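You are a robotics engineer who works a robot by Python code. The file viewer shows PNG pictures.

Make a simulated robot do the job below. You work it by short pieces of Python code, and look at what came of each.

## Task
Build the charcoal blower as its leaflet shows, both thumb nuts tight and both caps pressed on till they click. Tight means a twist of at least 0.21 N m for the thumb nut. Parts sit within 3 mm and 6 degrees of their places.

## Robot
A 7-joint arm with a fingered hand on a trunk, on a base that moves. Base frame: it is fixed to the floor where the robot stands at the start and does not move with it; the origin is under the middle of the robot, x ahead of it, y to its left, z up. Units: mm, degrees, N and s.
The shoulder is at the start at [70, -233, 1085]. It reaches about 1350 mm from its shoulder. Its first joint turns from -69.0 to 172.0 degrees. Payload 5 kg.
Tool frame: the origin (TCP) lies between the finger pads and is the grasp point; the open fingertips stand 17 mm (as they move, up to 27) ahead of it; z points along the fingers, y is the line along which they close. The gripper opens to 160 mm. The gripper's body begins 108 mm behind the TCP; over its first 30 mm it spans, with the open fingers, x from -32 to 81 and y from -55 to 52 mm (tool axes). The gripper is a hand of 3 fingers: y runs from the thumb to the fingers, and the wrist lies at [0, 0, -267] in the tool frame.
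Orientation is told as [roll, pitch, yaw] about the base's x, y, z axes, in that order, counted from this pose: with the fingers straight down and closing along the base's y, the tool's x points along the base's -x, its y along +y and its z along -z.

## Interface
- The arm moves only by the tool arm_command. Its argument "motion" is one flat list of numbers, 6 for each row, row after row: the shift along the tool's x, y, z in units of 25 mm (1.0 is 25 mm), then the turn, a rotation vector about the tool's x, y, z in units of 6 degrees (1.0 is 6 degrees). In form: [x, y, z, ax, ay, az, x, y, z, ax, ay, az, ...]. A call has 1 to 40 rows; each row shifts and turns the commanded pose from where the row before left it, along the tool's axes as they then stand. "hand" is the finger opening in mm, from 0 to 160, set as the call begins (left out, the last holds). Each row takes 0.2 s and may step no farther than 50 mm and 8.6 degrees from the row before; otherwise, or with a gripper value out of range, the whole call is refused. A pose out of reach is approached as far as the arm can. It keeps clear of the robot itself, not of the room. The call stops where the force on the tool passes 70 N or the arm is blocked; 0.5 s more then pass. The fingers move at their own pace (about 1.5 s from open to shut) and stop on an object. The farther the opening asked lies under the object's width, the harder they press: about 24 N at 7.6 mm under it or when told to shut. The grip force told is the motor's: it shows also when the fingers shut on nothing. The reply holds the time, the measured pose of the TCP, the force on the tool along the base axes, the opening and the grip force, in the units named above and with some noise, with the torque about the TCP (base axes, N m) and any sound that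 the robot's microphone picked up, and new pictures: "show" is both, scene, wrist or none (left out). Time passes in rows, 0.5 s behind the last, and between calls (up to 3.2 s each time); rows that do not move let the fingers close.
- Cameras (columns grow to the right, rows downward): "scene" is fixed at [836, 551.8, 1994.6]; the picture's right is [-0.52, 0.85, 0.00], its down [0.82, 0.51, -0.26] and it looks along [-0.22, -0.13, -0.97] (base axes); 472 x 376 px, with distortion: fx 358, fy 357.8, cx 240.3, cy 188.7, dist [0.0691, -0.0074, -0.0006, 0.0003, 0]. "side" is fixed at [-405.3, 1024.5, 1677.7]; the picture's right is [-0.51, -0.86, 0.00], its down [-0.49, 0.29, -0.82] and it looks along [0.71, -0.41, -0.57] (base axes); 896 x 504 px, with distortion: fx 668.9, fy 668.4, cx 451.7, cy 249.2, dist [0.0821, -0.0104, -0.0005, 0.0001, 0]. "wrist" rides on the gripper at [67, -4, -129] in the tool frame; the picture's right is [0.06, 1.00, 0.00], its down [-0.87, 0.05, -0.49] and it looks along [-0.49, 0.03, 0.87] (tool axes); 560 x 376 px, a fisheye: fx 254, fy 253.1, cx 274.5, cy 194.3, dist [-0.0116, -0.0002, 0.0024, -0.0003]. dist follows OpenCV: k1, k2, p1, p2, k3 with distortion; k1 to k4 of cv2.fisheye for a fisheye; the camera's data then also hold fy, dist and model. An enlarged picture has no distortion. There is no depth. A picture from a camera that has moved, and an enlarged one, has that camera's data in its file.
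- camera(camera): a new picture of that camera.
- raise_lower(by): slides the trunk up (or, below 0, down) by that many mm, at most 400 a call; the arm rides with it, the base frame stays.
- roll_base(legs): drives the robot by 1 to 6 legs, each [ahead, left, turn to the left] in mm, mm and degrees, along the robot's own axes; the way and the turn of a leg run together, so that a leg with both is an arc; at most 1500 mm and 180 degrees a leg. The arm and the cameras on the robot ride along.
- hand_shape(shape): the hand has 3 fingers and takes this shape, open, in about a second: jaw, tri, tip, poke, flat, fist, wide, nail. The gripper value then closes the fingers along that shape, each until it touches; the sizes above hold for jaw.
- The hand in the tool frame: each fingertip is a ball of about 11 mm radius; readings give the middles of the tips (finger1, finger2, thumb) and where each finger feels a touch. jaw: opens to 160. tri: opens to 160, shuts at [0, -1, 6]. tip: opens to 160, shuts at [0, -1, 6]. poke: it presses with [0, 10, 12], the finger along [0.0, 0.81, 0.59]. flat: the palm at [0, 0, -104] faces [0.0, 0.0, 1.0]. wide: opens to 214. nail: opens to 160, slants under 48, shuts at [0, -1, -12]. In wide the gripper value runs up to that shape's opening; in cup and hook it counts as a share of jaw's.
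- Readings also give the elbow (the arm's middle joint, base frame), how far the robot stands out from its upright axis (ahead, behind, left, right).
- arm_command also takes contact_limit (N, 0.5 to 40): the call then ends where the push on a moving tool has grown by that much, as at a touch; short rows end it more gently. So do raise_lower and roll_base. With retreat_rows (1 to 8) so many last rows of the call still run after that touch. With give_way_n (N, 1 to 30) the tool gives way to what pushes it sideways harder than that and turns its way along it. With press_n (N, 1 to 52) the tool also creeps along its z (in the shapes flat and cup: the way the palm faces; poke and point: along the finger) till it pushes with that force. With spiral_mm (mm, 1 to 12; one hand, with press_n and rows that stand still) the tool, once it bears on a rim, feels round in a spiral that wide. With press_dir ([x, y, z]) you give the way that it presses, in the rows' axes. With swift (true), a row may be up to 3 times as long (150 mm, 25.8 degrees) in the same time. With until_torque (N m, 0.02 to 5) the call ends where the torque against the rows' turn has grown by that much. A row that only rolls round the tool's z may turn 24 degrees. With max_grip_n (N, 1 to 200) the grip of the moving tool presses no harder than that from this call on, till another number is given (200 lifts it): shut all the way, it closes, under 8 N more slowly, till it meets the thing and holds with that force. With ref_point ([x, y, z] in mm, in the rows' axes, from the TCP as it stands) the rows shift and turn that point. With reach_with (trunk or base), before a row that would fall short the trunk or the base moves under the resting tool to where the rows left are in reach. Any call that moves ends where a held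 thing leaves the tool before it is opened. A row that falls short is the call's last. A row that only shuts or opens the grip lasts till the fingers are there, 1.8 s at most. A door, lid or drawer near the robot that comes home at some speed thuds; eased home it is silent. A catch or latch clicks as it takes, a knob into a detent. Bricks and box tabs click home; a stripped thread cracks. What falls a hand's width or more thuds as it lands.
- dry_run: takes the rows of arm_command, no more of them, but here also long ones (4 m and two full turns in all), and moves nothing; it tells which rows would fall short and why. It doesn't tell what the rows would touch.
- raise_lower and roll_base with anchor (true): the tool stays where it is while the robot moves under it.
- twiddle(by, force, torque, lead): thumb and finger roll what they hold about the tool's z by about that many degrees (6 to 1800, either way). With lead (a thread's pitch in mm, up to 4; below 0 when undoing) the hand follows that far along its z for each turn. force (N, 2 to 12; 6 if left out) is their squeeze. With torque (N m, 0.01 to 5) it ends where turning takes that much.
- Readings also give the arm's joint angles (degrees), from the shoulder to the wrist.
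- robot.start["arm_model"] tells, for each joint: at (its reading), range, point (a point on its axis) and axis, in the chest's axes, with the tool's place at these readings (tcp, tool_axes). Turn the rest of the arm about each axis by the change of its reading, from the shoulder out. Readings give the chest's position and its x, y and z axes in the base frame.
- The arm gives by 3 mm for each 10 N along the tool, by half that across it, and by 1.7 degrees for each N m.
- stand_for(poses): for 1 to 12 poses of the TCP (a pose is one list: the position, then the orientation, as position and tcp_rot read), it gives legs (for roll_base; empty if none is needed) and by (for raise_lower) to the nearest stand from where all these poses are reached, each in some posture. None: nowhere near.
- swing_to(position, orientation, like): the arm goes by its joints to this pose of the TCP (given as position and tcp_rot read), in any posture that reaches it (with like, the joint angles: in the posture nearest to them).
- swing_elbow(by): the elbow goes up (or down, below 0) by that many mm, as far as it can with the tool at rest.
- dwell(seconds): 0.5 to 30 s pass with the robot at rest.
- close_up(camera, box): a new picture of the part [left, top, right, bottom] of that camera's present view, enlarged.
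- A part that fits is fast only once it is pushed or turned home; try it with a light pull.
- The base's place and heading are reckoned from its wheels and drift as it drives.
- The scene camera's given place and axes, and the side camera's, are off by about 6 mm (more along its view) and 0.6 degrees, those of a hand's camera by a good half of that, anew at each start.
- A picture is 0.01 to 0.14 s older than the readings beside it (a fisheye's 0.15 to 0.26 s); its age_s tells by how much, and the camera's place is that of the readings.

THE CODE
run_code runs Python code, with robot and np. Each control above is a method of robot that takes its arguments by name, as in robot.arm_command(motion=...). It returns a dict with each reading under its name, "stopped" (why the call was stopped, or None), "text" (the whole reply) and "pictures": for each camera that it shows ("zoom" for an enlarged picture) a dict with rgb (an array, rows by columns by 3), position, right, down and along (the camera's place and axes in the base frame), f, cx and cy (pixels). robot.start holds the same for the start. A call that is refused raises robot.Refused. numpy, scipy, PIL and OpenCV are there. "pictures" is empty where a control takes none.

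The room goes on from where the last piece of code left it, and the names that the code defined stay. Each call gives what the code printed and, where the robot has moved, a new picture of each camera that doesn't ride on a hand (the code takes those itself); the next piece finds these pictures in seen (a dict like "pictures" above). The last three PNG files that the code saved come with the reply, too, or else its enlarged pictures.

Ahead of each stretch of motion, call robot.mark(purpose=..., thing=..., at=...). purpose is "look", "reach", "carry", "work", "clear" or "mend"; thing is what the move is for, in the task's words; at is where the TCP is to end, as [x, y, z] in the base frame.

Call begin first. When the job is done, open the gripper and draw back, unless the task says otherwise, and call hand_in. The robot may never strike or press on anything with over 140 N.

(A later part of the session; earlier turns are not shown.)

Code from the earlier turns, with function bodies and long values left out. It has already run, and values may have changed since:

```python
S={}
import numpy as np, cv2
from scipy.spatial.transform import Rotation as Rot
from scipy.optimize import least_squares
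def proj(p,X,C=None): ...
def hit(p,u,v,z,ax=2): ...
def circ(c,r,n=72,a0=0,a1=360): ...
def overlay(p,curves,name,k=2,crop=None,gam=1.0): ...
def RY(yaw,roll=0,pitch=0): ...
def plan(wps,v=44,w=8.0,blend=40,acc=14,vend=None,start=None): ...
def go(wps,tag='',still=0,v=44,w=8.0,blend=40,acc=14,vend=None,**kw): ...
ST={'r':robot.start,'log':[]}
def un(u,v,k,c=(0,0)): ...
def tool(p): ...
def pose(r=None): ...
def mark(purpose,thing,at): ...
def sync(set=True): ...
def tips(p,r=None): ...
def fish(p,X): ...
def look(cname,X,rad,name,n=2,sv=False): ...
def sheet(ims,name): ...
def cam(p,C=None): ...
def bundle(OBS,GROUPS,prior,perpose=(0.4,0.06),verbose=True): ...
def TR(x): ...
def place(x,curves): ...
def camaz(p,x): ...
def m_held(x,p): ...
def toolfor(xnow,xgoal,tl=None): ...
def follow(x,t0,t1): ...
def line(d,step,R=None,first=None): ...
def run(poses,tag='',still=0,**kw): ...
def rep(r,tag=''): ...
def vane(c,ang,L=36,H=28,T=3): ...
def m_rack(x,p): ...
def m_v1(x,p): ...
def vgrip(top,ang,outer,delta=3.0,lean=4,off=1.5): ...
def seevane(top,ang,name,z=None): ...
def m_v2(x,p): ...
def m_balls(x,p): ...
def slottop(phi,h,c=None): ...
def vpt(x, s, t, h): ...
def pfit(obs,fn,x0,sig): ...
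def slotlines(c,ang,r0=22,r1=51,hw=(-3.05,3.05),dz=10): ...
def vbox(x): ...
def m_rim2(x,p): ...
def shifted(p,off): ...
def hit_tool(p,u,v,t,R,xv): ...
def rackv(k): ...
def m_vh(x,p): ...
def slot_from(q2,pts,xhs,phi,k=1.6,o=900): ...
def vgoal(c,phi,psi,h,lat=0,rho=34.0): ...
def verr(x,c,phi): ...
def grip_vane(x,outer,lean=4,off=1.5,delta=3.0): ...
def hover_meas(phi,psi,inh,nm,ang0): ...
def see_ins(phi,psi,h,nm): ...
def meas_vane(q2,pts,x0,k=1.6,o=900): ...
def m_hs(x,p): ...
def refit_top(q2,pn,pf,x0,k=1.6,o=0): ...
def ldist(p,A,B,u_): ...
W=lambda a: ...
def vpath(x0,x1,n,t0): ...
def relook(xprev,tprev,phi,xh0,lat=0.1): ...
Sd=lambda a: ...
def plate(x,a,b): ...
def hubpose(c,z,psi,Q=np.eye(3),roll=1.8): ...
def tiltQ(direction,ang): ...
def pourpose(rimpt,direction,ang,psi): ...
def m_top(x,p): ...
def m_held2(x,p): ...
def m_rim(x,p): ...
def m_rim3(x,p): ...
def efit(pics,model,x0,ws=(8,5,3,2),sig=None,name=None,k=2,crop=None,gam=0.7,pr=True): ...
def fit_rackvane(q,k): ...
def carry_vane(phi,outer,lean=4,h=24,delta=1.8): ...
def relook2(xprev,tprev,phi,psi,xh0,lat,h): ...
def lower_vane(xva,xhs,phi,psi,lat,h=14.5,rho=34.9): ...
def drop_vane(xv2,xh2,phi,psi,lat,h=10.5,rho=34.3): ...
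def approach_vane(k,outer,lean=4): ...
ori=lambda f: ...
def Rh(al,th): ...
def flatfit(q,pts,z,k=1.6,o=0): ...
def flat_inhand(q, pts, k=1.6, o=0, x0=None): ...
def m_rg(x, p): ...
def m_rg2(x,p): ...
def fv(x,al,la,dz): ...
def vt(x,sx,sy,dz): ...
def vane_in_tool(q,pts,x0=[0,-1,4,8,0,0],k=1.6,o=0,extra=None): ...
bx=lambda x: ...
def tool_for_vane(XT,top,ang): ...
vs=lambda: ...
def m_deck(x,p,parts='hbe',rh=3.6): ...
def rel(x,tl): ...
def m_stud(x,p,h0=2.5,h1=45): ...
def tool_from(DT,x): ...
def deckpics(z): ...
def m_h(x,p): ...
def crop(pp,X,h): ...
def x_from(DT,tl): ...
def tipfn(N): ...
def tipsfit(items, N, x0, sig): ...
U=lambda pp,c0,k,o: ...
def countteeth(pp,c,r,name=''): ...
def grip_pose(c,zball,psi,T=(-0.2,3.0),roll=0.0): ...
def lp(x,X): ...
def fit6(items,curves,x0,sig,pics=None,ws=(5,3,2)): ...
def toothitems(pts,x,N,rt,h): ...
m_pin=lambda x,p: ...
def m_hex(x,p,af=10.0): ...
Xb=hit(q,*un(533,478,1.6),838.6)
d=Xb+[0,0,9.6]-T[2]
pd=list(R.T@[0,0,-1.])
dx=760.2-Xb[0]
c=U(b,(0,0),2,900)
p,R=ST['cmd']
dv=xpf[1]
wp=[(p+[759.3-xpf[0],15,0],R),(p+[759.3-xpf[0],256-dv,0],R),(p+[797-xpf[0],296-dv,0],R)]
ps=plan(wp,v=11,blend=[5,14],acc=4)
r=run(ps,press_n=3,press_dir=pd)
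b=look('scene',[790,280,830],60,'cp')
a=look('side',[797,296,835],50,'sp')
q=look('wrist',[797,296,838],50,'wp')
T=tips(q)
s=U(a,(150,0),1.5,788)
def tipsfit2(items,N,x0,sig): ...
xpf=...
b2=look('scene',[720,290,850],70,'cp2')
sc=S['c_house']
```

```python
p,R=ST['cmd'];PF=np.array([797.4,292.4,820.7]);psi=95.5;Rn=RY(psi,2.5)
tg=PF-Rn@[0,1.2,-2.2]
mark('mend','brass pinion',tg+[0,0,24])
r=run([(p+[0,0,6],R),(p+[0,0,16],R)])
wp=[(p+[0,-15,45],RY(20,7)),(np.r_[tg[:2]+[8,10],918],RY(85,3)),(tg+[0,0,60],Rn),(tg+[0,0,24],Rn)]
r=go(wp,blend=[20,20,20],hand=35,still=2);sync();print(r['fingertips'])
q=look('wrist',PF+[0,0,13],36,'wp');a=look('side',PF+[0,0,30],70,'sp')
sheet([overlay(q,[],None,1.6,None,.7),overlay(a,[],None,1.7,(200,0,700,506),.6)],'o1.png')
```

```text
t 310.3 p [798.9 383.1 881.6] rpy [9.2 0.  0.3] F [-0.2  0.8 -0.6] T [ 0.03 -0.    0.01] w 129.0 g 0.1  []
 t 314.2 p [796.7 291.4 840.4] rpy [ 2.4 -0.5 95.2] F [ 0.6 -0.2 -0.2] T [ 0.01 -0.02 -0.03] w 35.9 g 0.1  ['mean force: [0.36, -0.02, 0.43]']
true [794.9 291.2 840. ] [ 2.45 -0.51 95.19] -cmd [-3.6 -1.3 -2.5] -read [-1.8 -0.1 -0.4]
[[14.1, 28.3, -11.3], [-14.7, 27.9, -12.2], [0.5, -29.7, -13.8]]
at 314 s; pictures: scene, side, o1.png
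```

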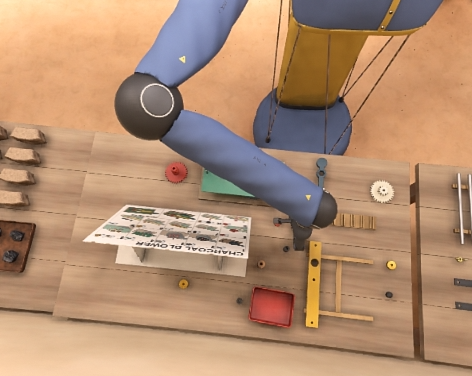

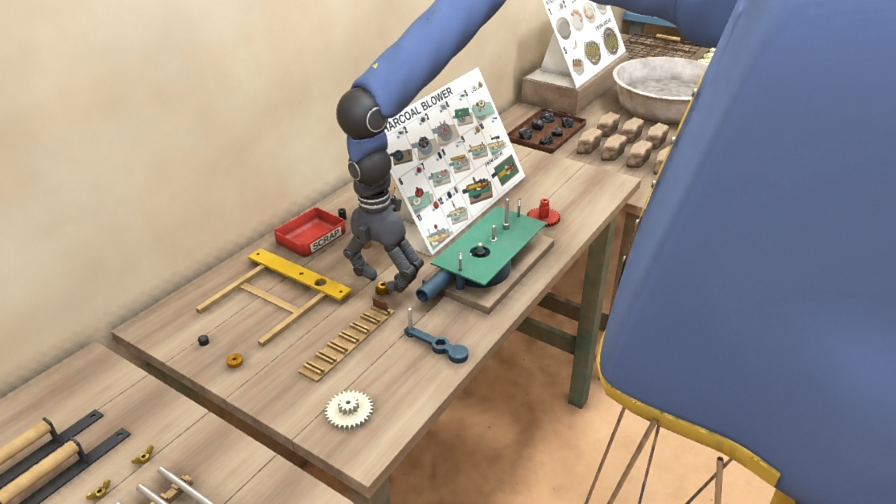

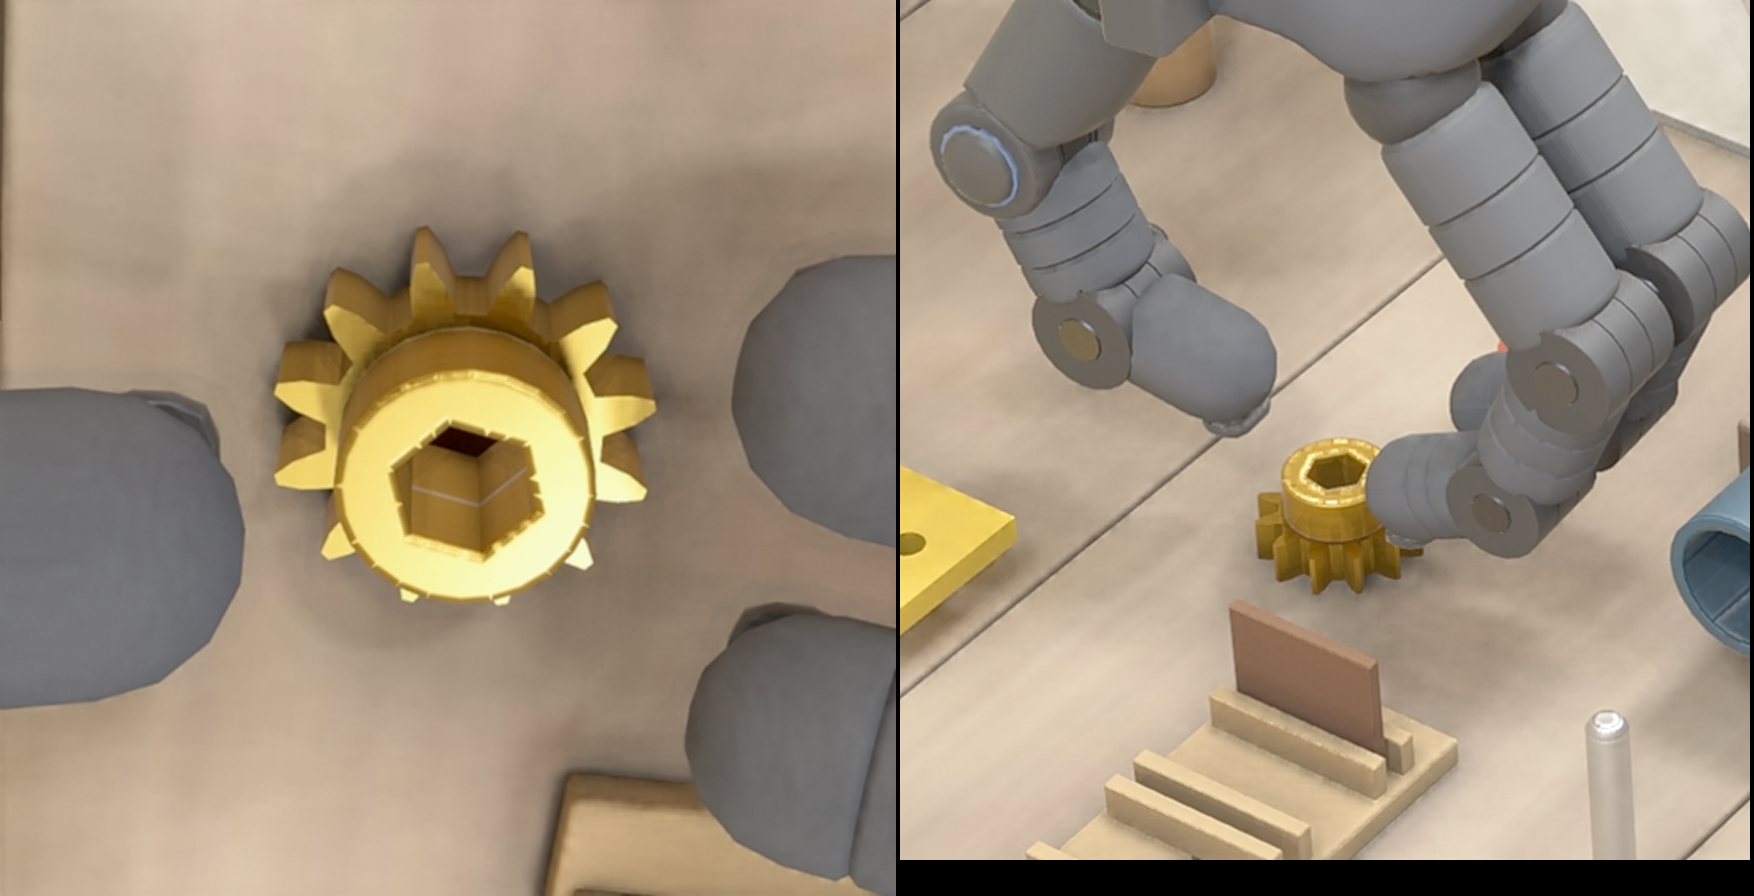

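```python
w=U(q,(0,0),1.6,0)
pts=[w(422,262),w(525,268),w(327,310),w(614,323),w(276,391),w(655,406),w(277,481),w(644,496),w(324,555),w(589,566),w(407,601),w(503,604),w(427,227,1),w(522,233,1),w(340,268,1),w(602,282,1)]
xpw=tipsfit2(pts,12,[795,292,829,0,17.0,8.8],np.array([5,5,3,20,.05,.5]))
hb=efit([q],lambda x,p:[circ(np.array([xpw[0],xpw[1],xpw[2]+x[0]]),x[1],48)],[8.8,10.8],ws=(6,4,2),sig=[2,1],name='o2.png',k=1.3)
ST['cmd']=(tool(q)[0],ST['cmd'][1])
psi=(xpw[3]+15-80)%30+80;Rn=RY(psi,2.5);print(psi)
tg=np.r_[xpw[:2],xpw[2]-8.8]-Rn@[-0.1,1.0,-2.2]
mark('reach','brass pinion',tg)
r=go([(tg+[0,0,10],Rn),(tg+[0,0,0.5],Rn)],v=9,blend=4,acc=5)
r=run([],still=5,press_n=4)
r=run([],still=6,press_n=4,hand=0,max_grip_n=6);print(r['fingertips'])
q=look('wrist',xpw[:3]+[0,0,5],30,'wp0');a=look('side',xpf[:3]+[0,0,5],30,'sp')
sheet([overlay(q,[],None,1.6,None,.7),overlay(a,[],None,2.4,(260,60,640,430),.6)],'o1.png')
```

```text
tips [796.28 293.77 828.01  20.05  16.99   9.29] 3.0
fit [ 8.24 10.72] n 45 med 0.63 inl 0.69
95.04959211570846
 t 315.6 p [797.7 295.  819.1] rpy [ 2.4 -0.1 95.2] F [ 0.9 -0.7  3.5] T [ 0.05 -0.09  0.01] w 35.8 g 0.2  ['touch: [-, -, [0.1, -29.6, -1.7]]']
 t 316.8 p [799.3 297.2 818.6] rpy [ 2.3 -0.1 95.2] F [ 0.1 -0.3  4.5] T [ 0.   -0.11  0.  ] w 34.7 g 0.1  ['mean force: [0.7, -0.58, 4.3]', 'touch: [-, -, [-0.2, -29.0, -1.9]]']
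 t 318.6 p [798.4 296.1 819.9] rpy [ 2.4 -0.1 95.1] F [-0.6 -0.1  4.2] T [ 0.03 -0.03 -0.05] w 22.5 g 5.3  ['mean force: [0.09, 0.28, 3.4]', 'touch: [[12.8, 13.4, -9.7], [-9.7, 13.2, -6.7], [1.1, -18.0, -7.0]]']
[[15.3, 21.7, -11.7], [-14.6, 20.2, -11.5], [0.3, -24.9, -14.3]]
at 319 s; pictures: scene, side, o2.png, o1.png
```

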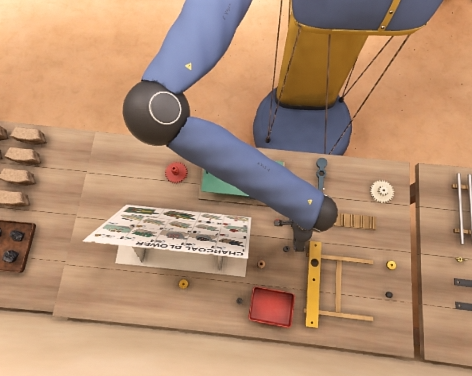

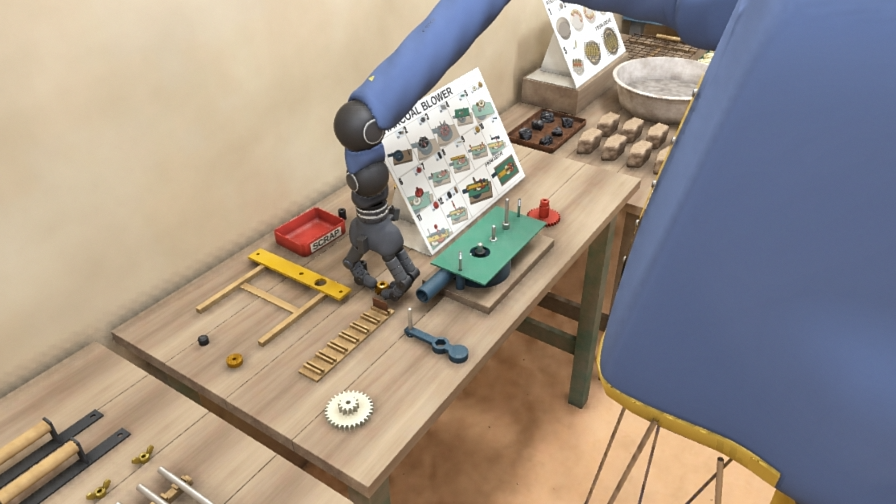

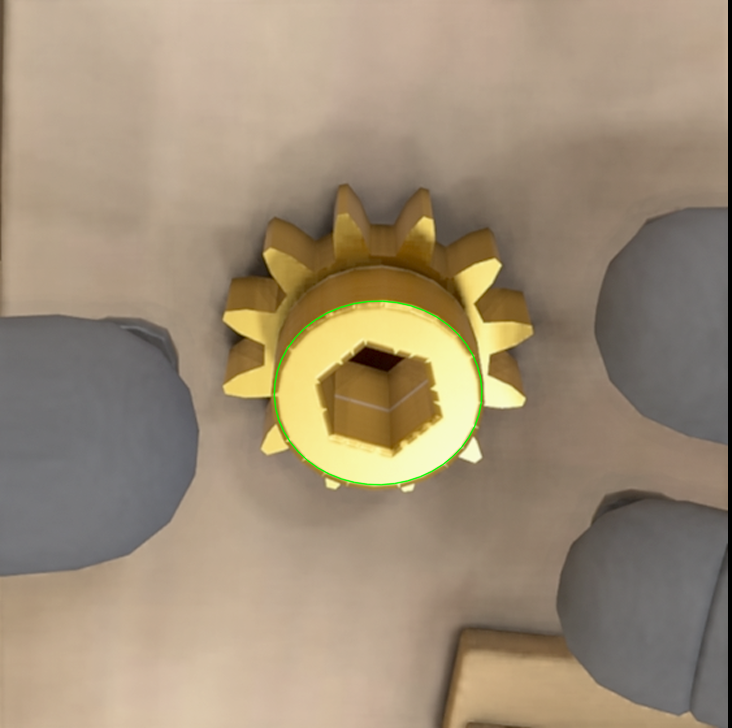

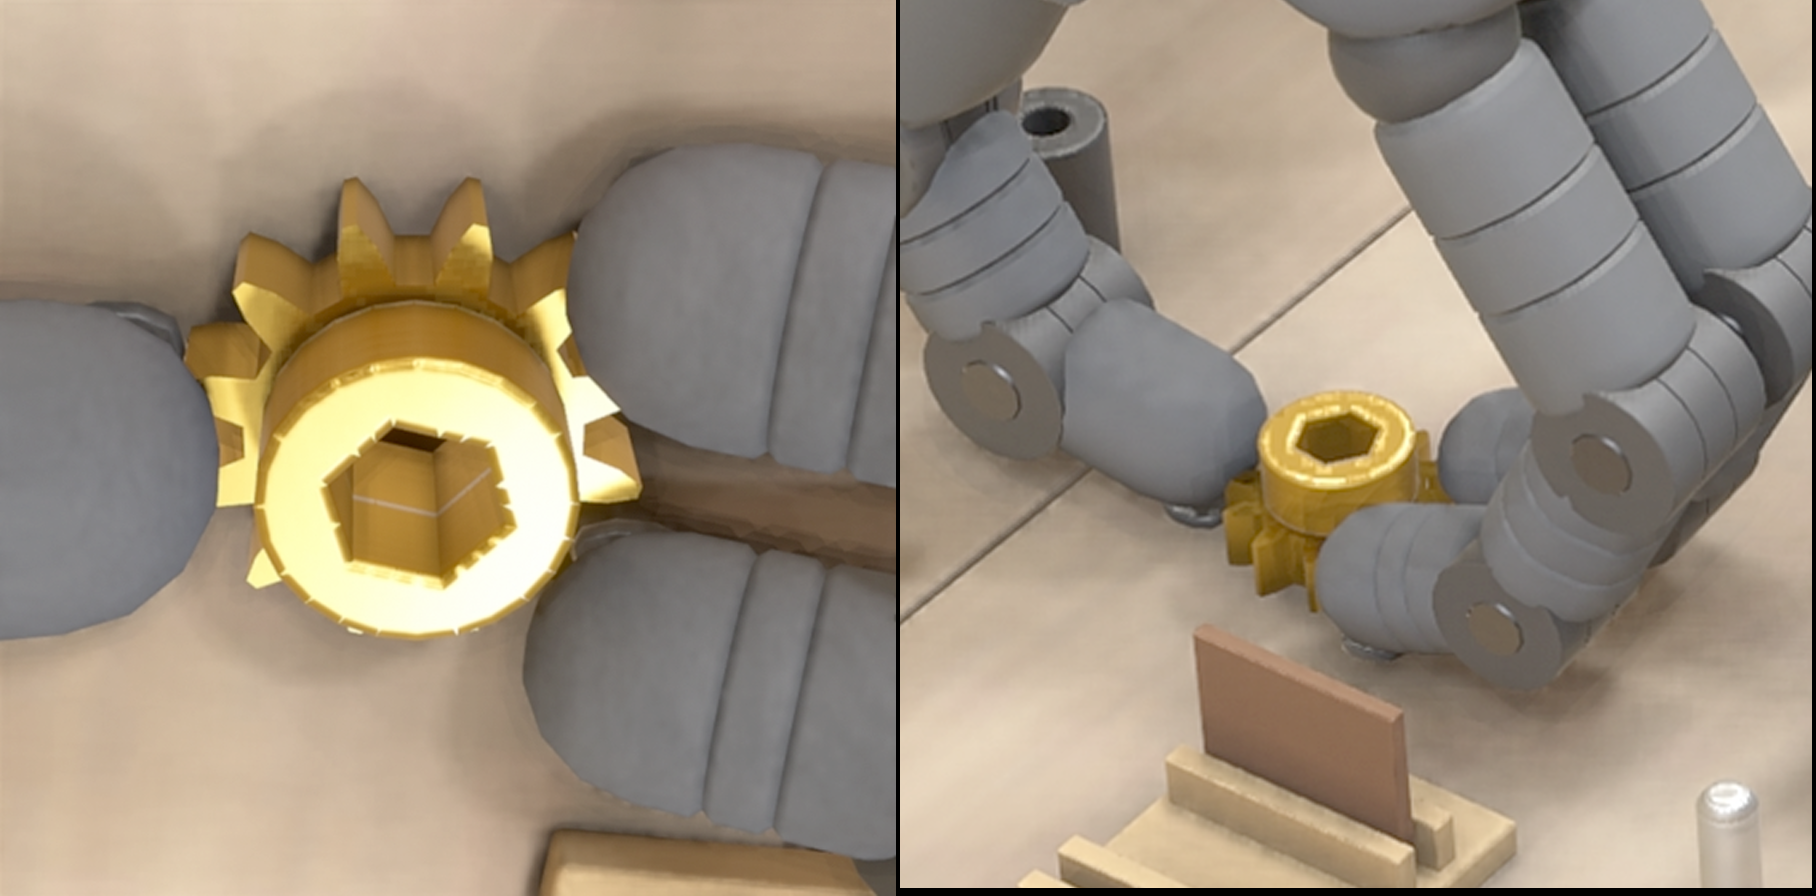

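```python
def hub_in_tool(q,X0,r=10.72,fix=(.05,3,3)):
    t,R=tool(q)
    m=lambda x,p:[t+(circ(np.array(x),r,48))@R.T]
    return efit([q],m,X0,ws=(12,8,4,2),sig=fix,pr=False)
t,R=tool(q);Xh=(hit(q,*un(416,497,1.6),t[2]+1.9+17.6-.3)-t)@R;print(Xh)
H0=hub_in_tool(q,Xh,fix=(2,2,.05));print('on table',H0.round(2))
p,R=ST['cmd']
mark('work','brass pinion (light lift to test the grip)',p+[0,0,9])
r=run([(p+[0,0,z],R) for z in(1.5,3.5,6,9)],still=1);print(r['fingertips'])
for i in range(2):
    if i: r=run([],still=5)
    t,R=pose();q=look('wrist',t+R@[0,0,-15],30,'wp');H=hub_in_tool(q,H0);print(H.round(2),r.get('touch'))
a=look('side',xpf[:3]+[0,0,10],30,'sp')
sheet([overlay(q,[],None,1.6,None,.7),overlay(a,[],None,2.4,(260,60,640,430),.6)],'o1.png')
```

```text
[  2.26653081   0.81833532 -19.18989606]
on table [  1.97   1.06 -19.19]
 t 319.8 p [798.6 294.7 826.4] rpy [ 2.4 -0.1 95.2] F [0.3 0.5 1.1] T [ 0.02 -0.01 -0.05] w 20.8 g 5.6  ['touch: [[12.7, 13.0, -0.6], [-11.7, 12.6, -1.5], [2.7, -15.8, -1.8]]']
[[14.5, 20.2, -11.8], [-14.6, 20.2, -11.5], [1.1, -23.2, -13.2]]
[  1.97   1.22 -16.7 ] [[12.7, 13.0, -0.6], [-11.7, 12.6, -1.5], [2.7, -15.8, -1.8]]
 t 320.8 p [798.5 294.6 826.5] rpy [ 2.4 -0.1 95.1] F [ 0.5 -0.8  1.7] T [ 0.01 -0.   -0.02] w 20.8 g 6.0  ['mean force: [0.08, 0.09, 0.97]', 'touch: [[12.8, 13.1, -1.2], [-11.0, 13.9, -2.6], [1.9, -16.6, -2.5]]']
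[  1.97   1.33 -18.59] [[12.8, 13.1, -1.2], [-11.0, 13.9, -2.6], [1.9, -16.6, -2.5]]
at 321 s; pictures: scene, side, o1.png
```

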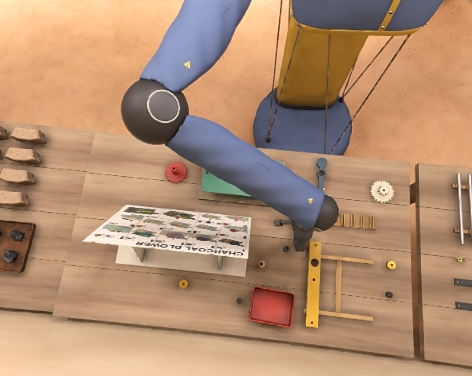

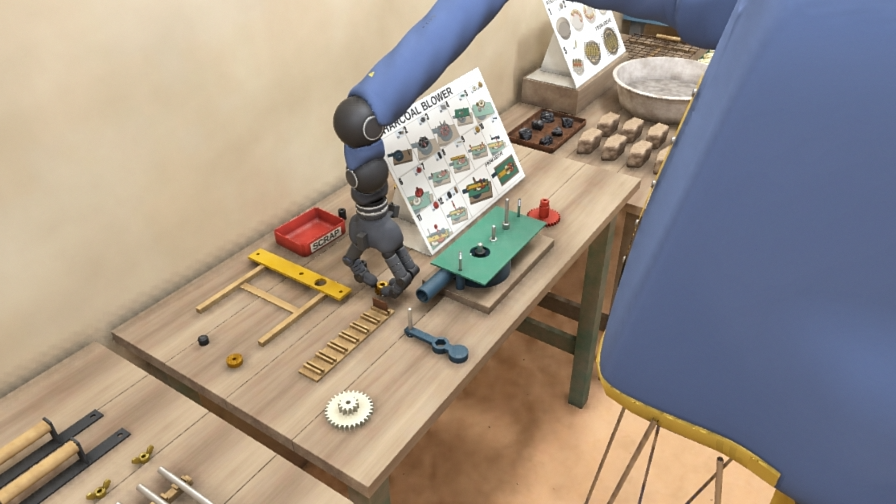

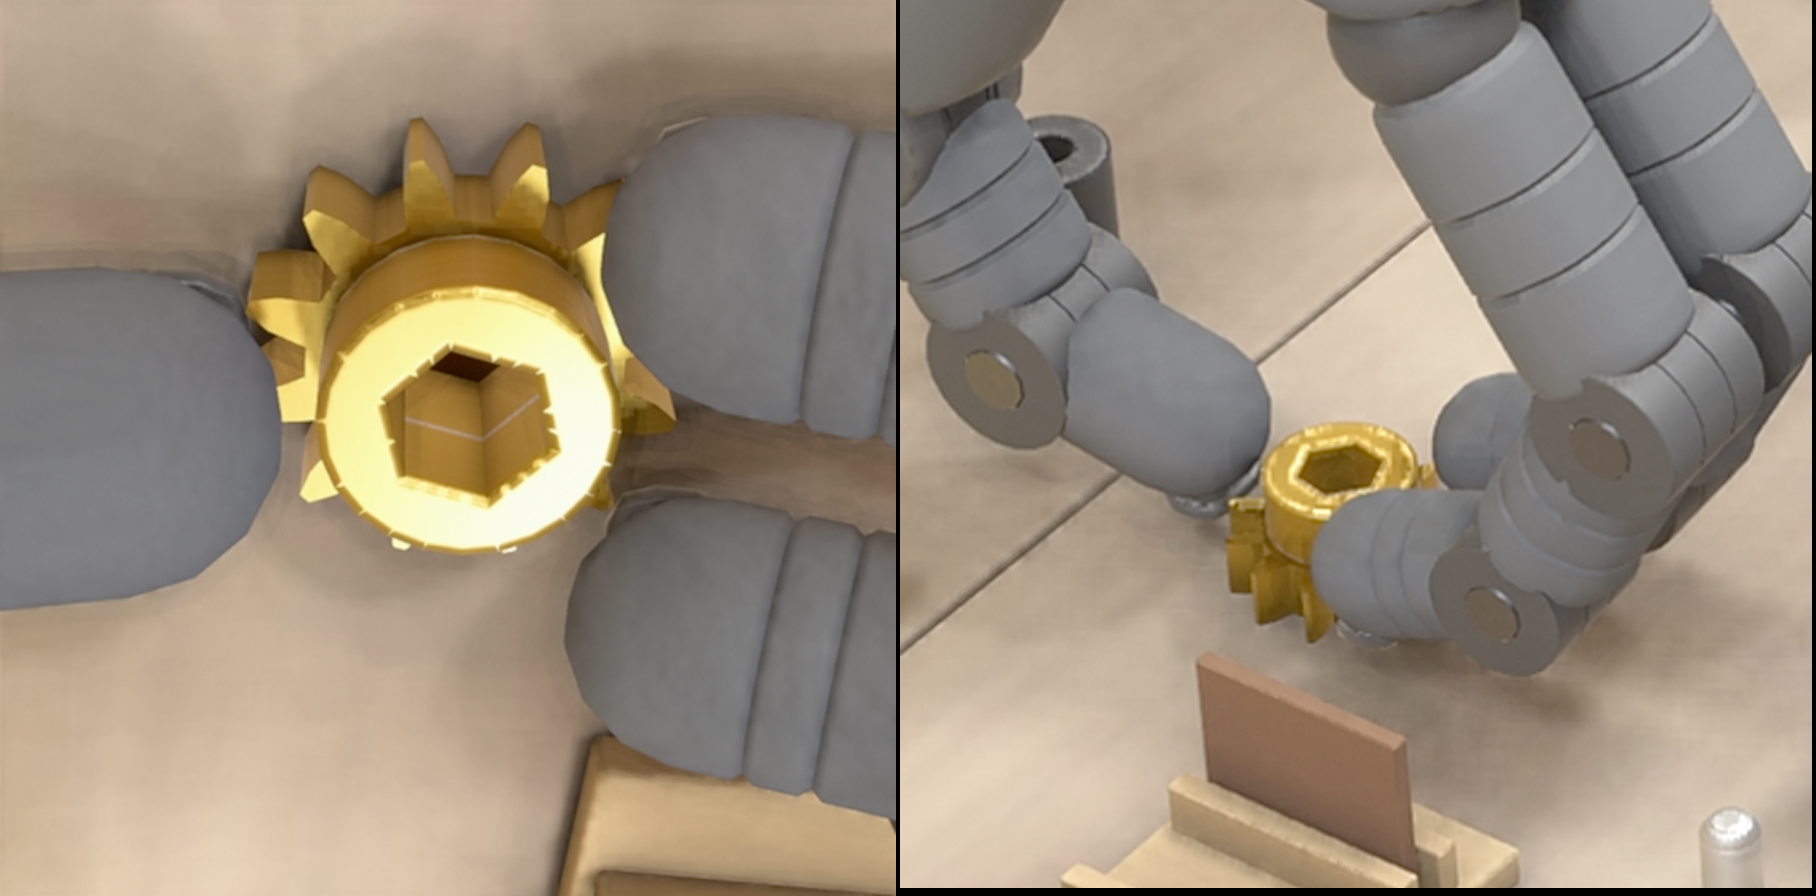

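```python
p,R=ST['cmd'];R0=RY(95.1,0)
mark('mend','brass pinion',p-[0,0,3])
r=run([(p+[0,0,-1.5],Rot.from_matrix([R,R0]).mean().as_matrix()),(p+[0,0,-3.0],R0)],still=1)
r=run([],still=3,hand=0,max_grip_n=18);print(r['fingertips'])
BOX=[215,120,335,240]
def snap():
    z=robot.close_up(camera='wrist',box=BOX)['pictures']['zoom'];return z['rgb'].astype(np.float32).mean(2),z
g0,z0=snap()
def slip(g0,g1,c=(280,270),h=70):
    T_=g0[c[1]-h:c[1]+h,c[0]-h:c[0]+h];m=cv2.matchTemplate(g1,T_,cv2.TM_CCOEFF_NORMED);_,v,_,l=cv2.minMaxLoc(m)
    x,y=l;dx=(m[y,x-1]-m[y,x+1])/(2*(m[y,x-1]-2*m[y,x]+m[y,x+1]));dy=(m[y-1,x]-m[y+1,x])/(2*(m[y-1,x]-2*m[y,x]+m[y+1,x]))
    return round(x+dx-(c[0]-h),2),round(y+dy-(c[1]-h),2),round(v,2)
p,R=ST['cmd']
mark('work','brass pinion (light lift to test the grip)',p+[0,0,11])
r=run([(p+[0,0,z],R) for z in(2,5,8,11)],still=1);g1,z1=snap();print(r['fingertips'])
r=run([],still=4);g2,z2=snap();print(r['fingertips'])
print(z0['f'],slip(g0,g1),slip(g1,g2),'px per mm of z',z0['f']/135*.5)
sheet([z0['rgb'],z1['rgb'],z2['rgb']],'o1.png')
a=look('side',xpf[:3]+[0,0,10],30,'sp');sheet([overlay(a,[],None,2.4,(260,60,640,430),.6)],'o2.png')
```

```text
t 321.8 p [797.5 295.3 825.3] rpy [-0.1 -0.1 95.3] F [-0.6 -1.2  6.7] T [ 0.04  0.05 -0.02] w 17.4 g 5.7  ['touch: [[11.7, 13.7, -2.4], [-10.9, 10.6, -5.1], [-1.2, -15.1, -2.4]]']
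 t 322.7 p [799.3 294.8 826.1] rpy [-0.1 -0.1 95.2] F [-1.6 -0.   6.5] T [0.04 0.05 0.02] w 14.8 g 18.3  ['mean force: [-0.75, -0.67, 6.78]', 'touch: [[12.7, 12.4, -1.9], [-10.0, 9.0, -4.5], [-0.5, -14.5, -1.7]]']
[[14.9, 16.8, -10.4], [-14.9, 15.8, -13.4], [-0.5, -21.8, -12.5]]
 t 324.4 p [798.1 295.3 833.1] rpy [-0.2  0.  95.2] F [ 0.1 -0.8  0.1] T [ 0.   -0.02  0.02] w 0.1 g 17.7 STOP stopped in row 5: the held thing left the tool; the commanded pose is now the measured one []
[[14.8, 5.2, -15.3], [-14.7, 4.3, -15.1], [0.7, -8.0, -16.8]]
 t 325.4 p [798.1 295.3 833.5] rpy [-0.2  0.  95.2] F [0.1 0.2 2.4] T [-0.01  0.    0.  ] w 0.1 g 17.9  ['mean force: [0.09, 0.13, 0.7]']
[[15.6, 3.3, -12.5], [-15.0, 4.4, -12.7], [0.1, -7.6, -15.8]]
1126.9 (-149.11, 92.6, 0.64) (-26.69, -24.32, 0.92) px per mm of z 4.173703703703704
at 325 s; pictures: scene, side, o1.png, o2.png
```

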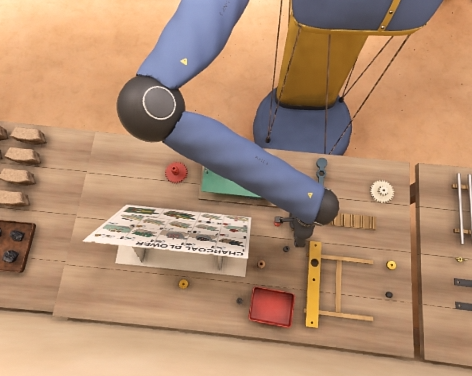

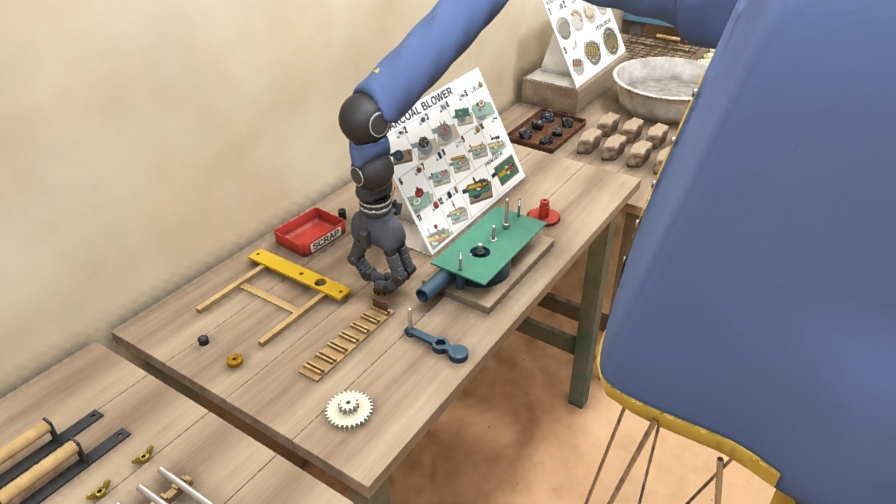

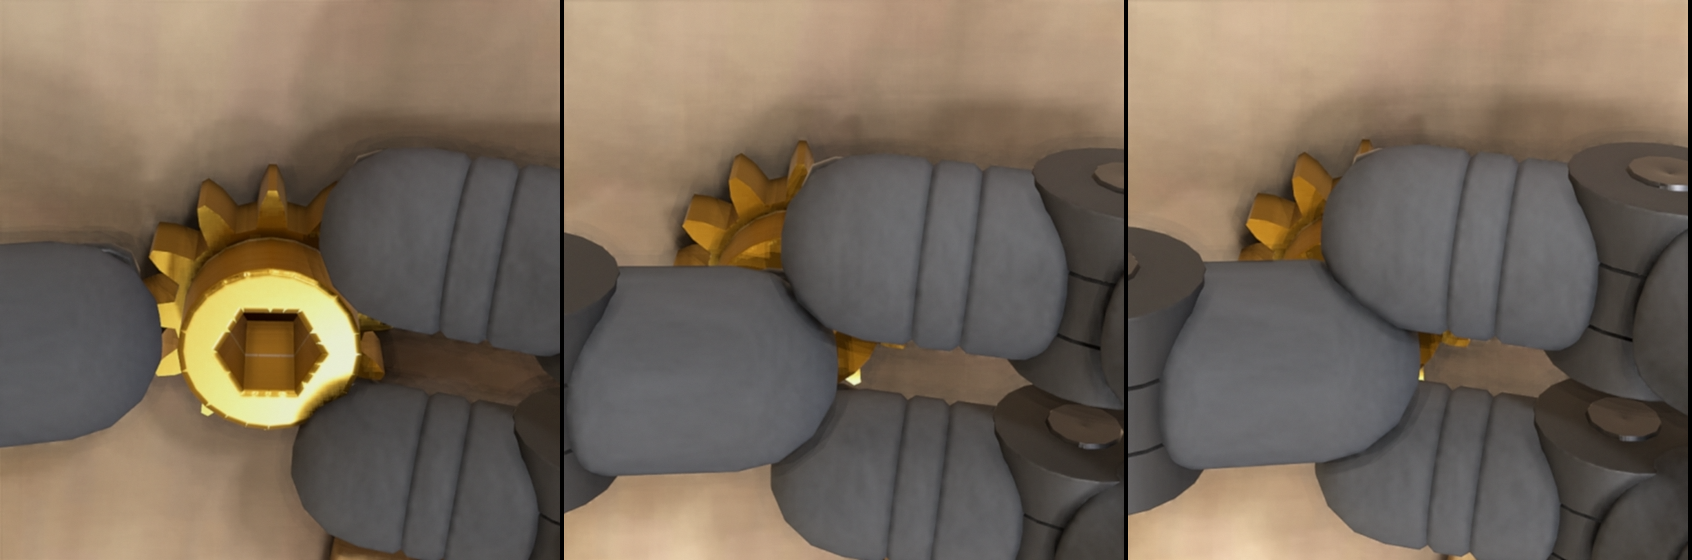

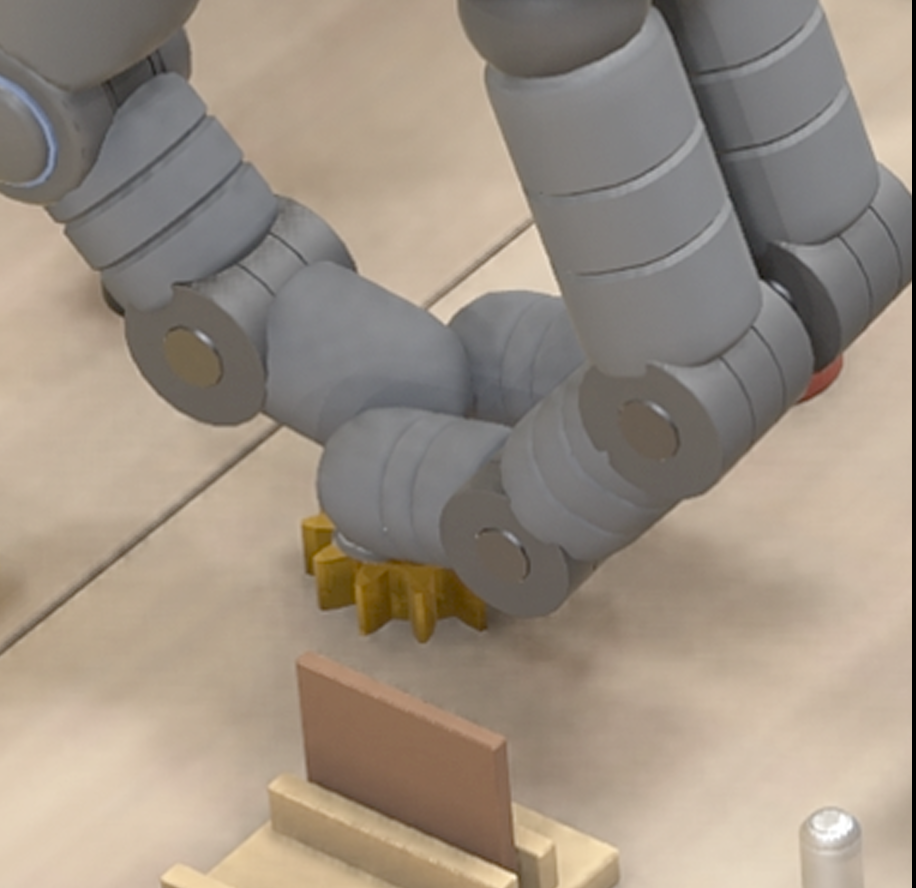

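```python
p,R=ST['cmd']
mark('mend','brass pinion',[800,293,918])
r=go([(p+[0,0,25],R),(np.array([800,293,918.]),R)],blend=10)
r=robot.hand_shape(shape='jaw');rep(r)
a=look('side',[797,290,830],22,'sp');sheet([overlay(a,[],None,5,crop(a,[797,290,830],90),.6)],'o2.png');print(crop(a,[797,290,830],90))
q=look('wrist',[798,293,830],30,'wp');sheet([overlay(q,[],None,1.6,None,.7)],'o1.png')
```

```text
t 327.1 p [796.1 292.1 920.7] rpy [-0.2  0.  95.2] F [0.5 0.3 0.4] T [-0.    0.04  0.02] w 0.1 g 18.1  []
 t 328.0 p [796.  292.1 920.2] rpy [-0.1 -0.  95.2] F [-0.2  0.3 -0.4] T [-0.   -0.01  0.01] w 159.3 g 0.1  []
(357, 162, 537, 342)
at 328 s; pictures: scene, side, o2.png, o1.png
```

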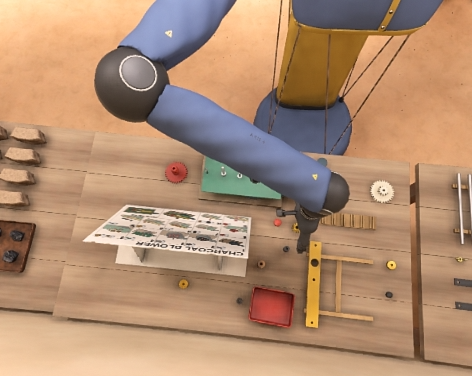

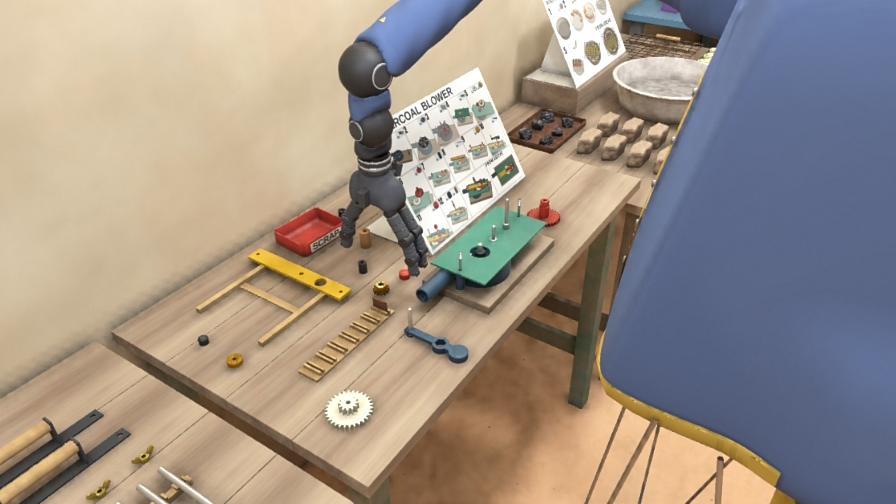

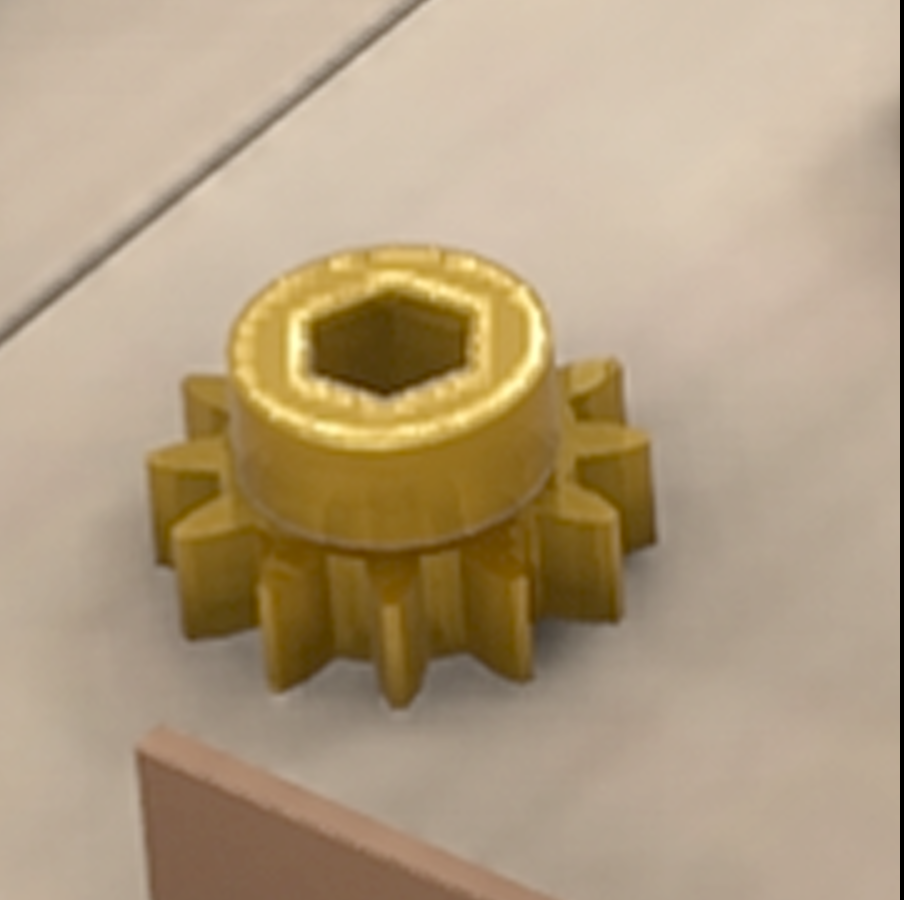

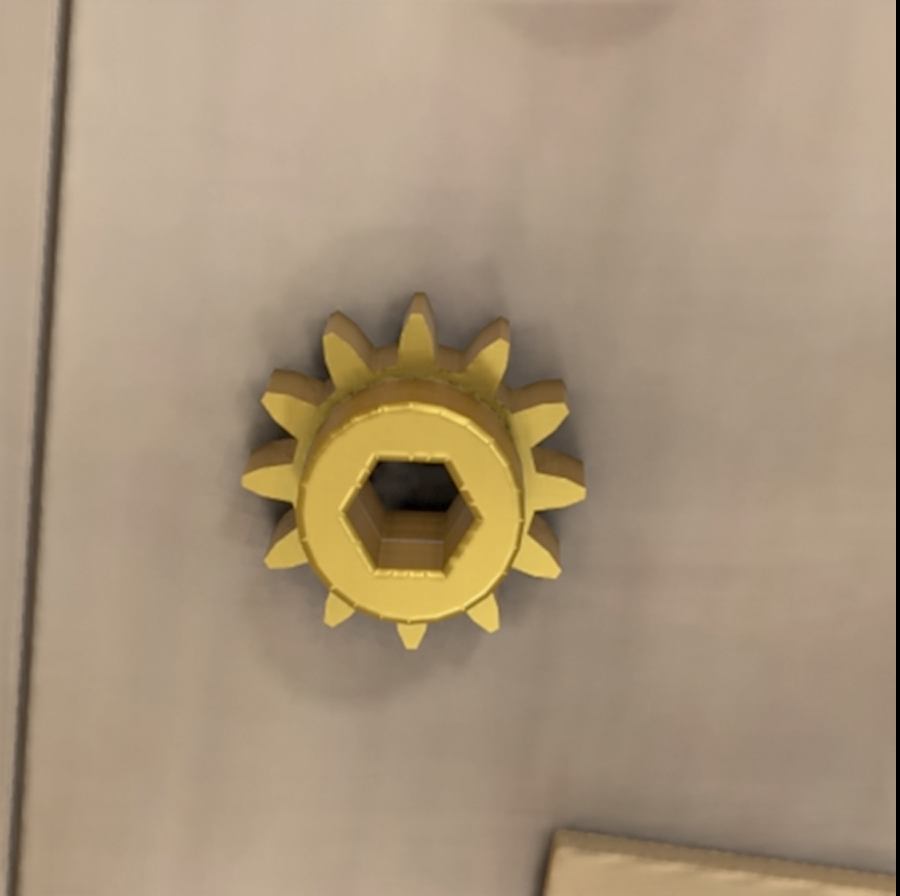

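```python
w=U(q,(0,0),1.6,0)
pts=[w(418,313),w(328,333),w(505,338),w(262,399),w(568,408),w(242,481),w(586,493),w(265,565),w(558,576),w(329,625),w(495,631),w(412,648),w(420,293,1),w(336,312,1),w(503,317,1)]
xpw=tipsfit2(pts,12,[798,293,829,0,17.0,8.8],np.array([5,5,1,20,.05,.3]))
ST['cmd']=(tool(q)[0],ST['cmd'][1])
psi=(xpw[3]+15-112.4-75)%30+75;Rn=RY(psi,0);print(psi)
HT2=np.array([7.5,-0.7,14.4]);tg=xpw[:3]-Rn@HT2
mark('reach','brass pinion',tg+[0,0,18])
p,R=ST['cmd']
r=run([(p,R)]*5+plan([(tg+[0,0,45],Rn),(tg+[0,0,18],Rn)],v=16,acc=4,blend=15),hand=30,still=2);sync();print(r['fingertips'])
q=look('wrist',xpw[:3]+[0,0,5],30,'wp');a=look('side',xpf[:3]+[0,0,20],40,'sp')
sheet([overlay(q,[],None,1.6,None,.7),overlay(a,[],None,2,(230,30,670,480),.6)],'o1.png')
```

```text
tips [801.54 295.04 829.64   7.03  17.02   8.83] 1.6
89.62520886746222
 t 333.4 p [800.4 294.5 862.8] rpy [-0.3 -0.1 89.7] F [ 0.1 -0.3 -0.2] T [ 0.   -0.02 -0.03] w 29.0 g 0.1  ['mean force: [0.04, 0.01, -0.25]']
true [800.5 292.5 862. ] [ 0.12 -0.19 -5.32] -cmd [ 6.4 -1.2 -0. ] -read [ 0.2 -2.  -0.8]
[[15.3, 25.7, 6.7], [-14.6, 25.5, 6.2], [0.4, -27.0, 5.2]]
at 333 s; pictures: scene, side, o1.png
```

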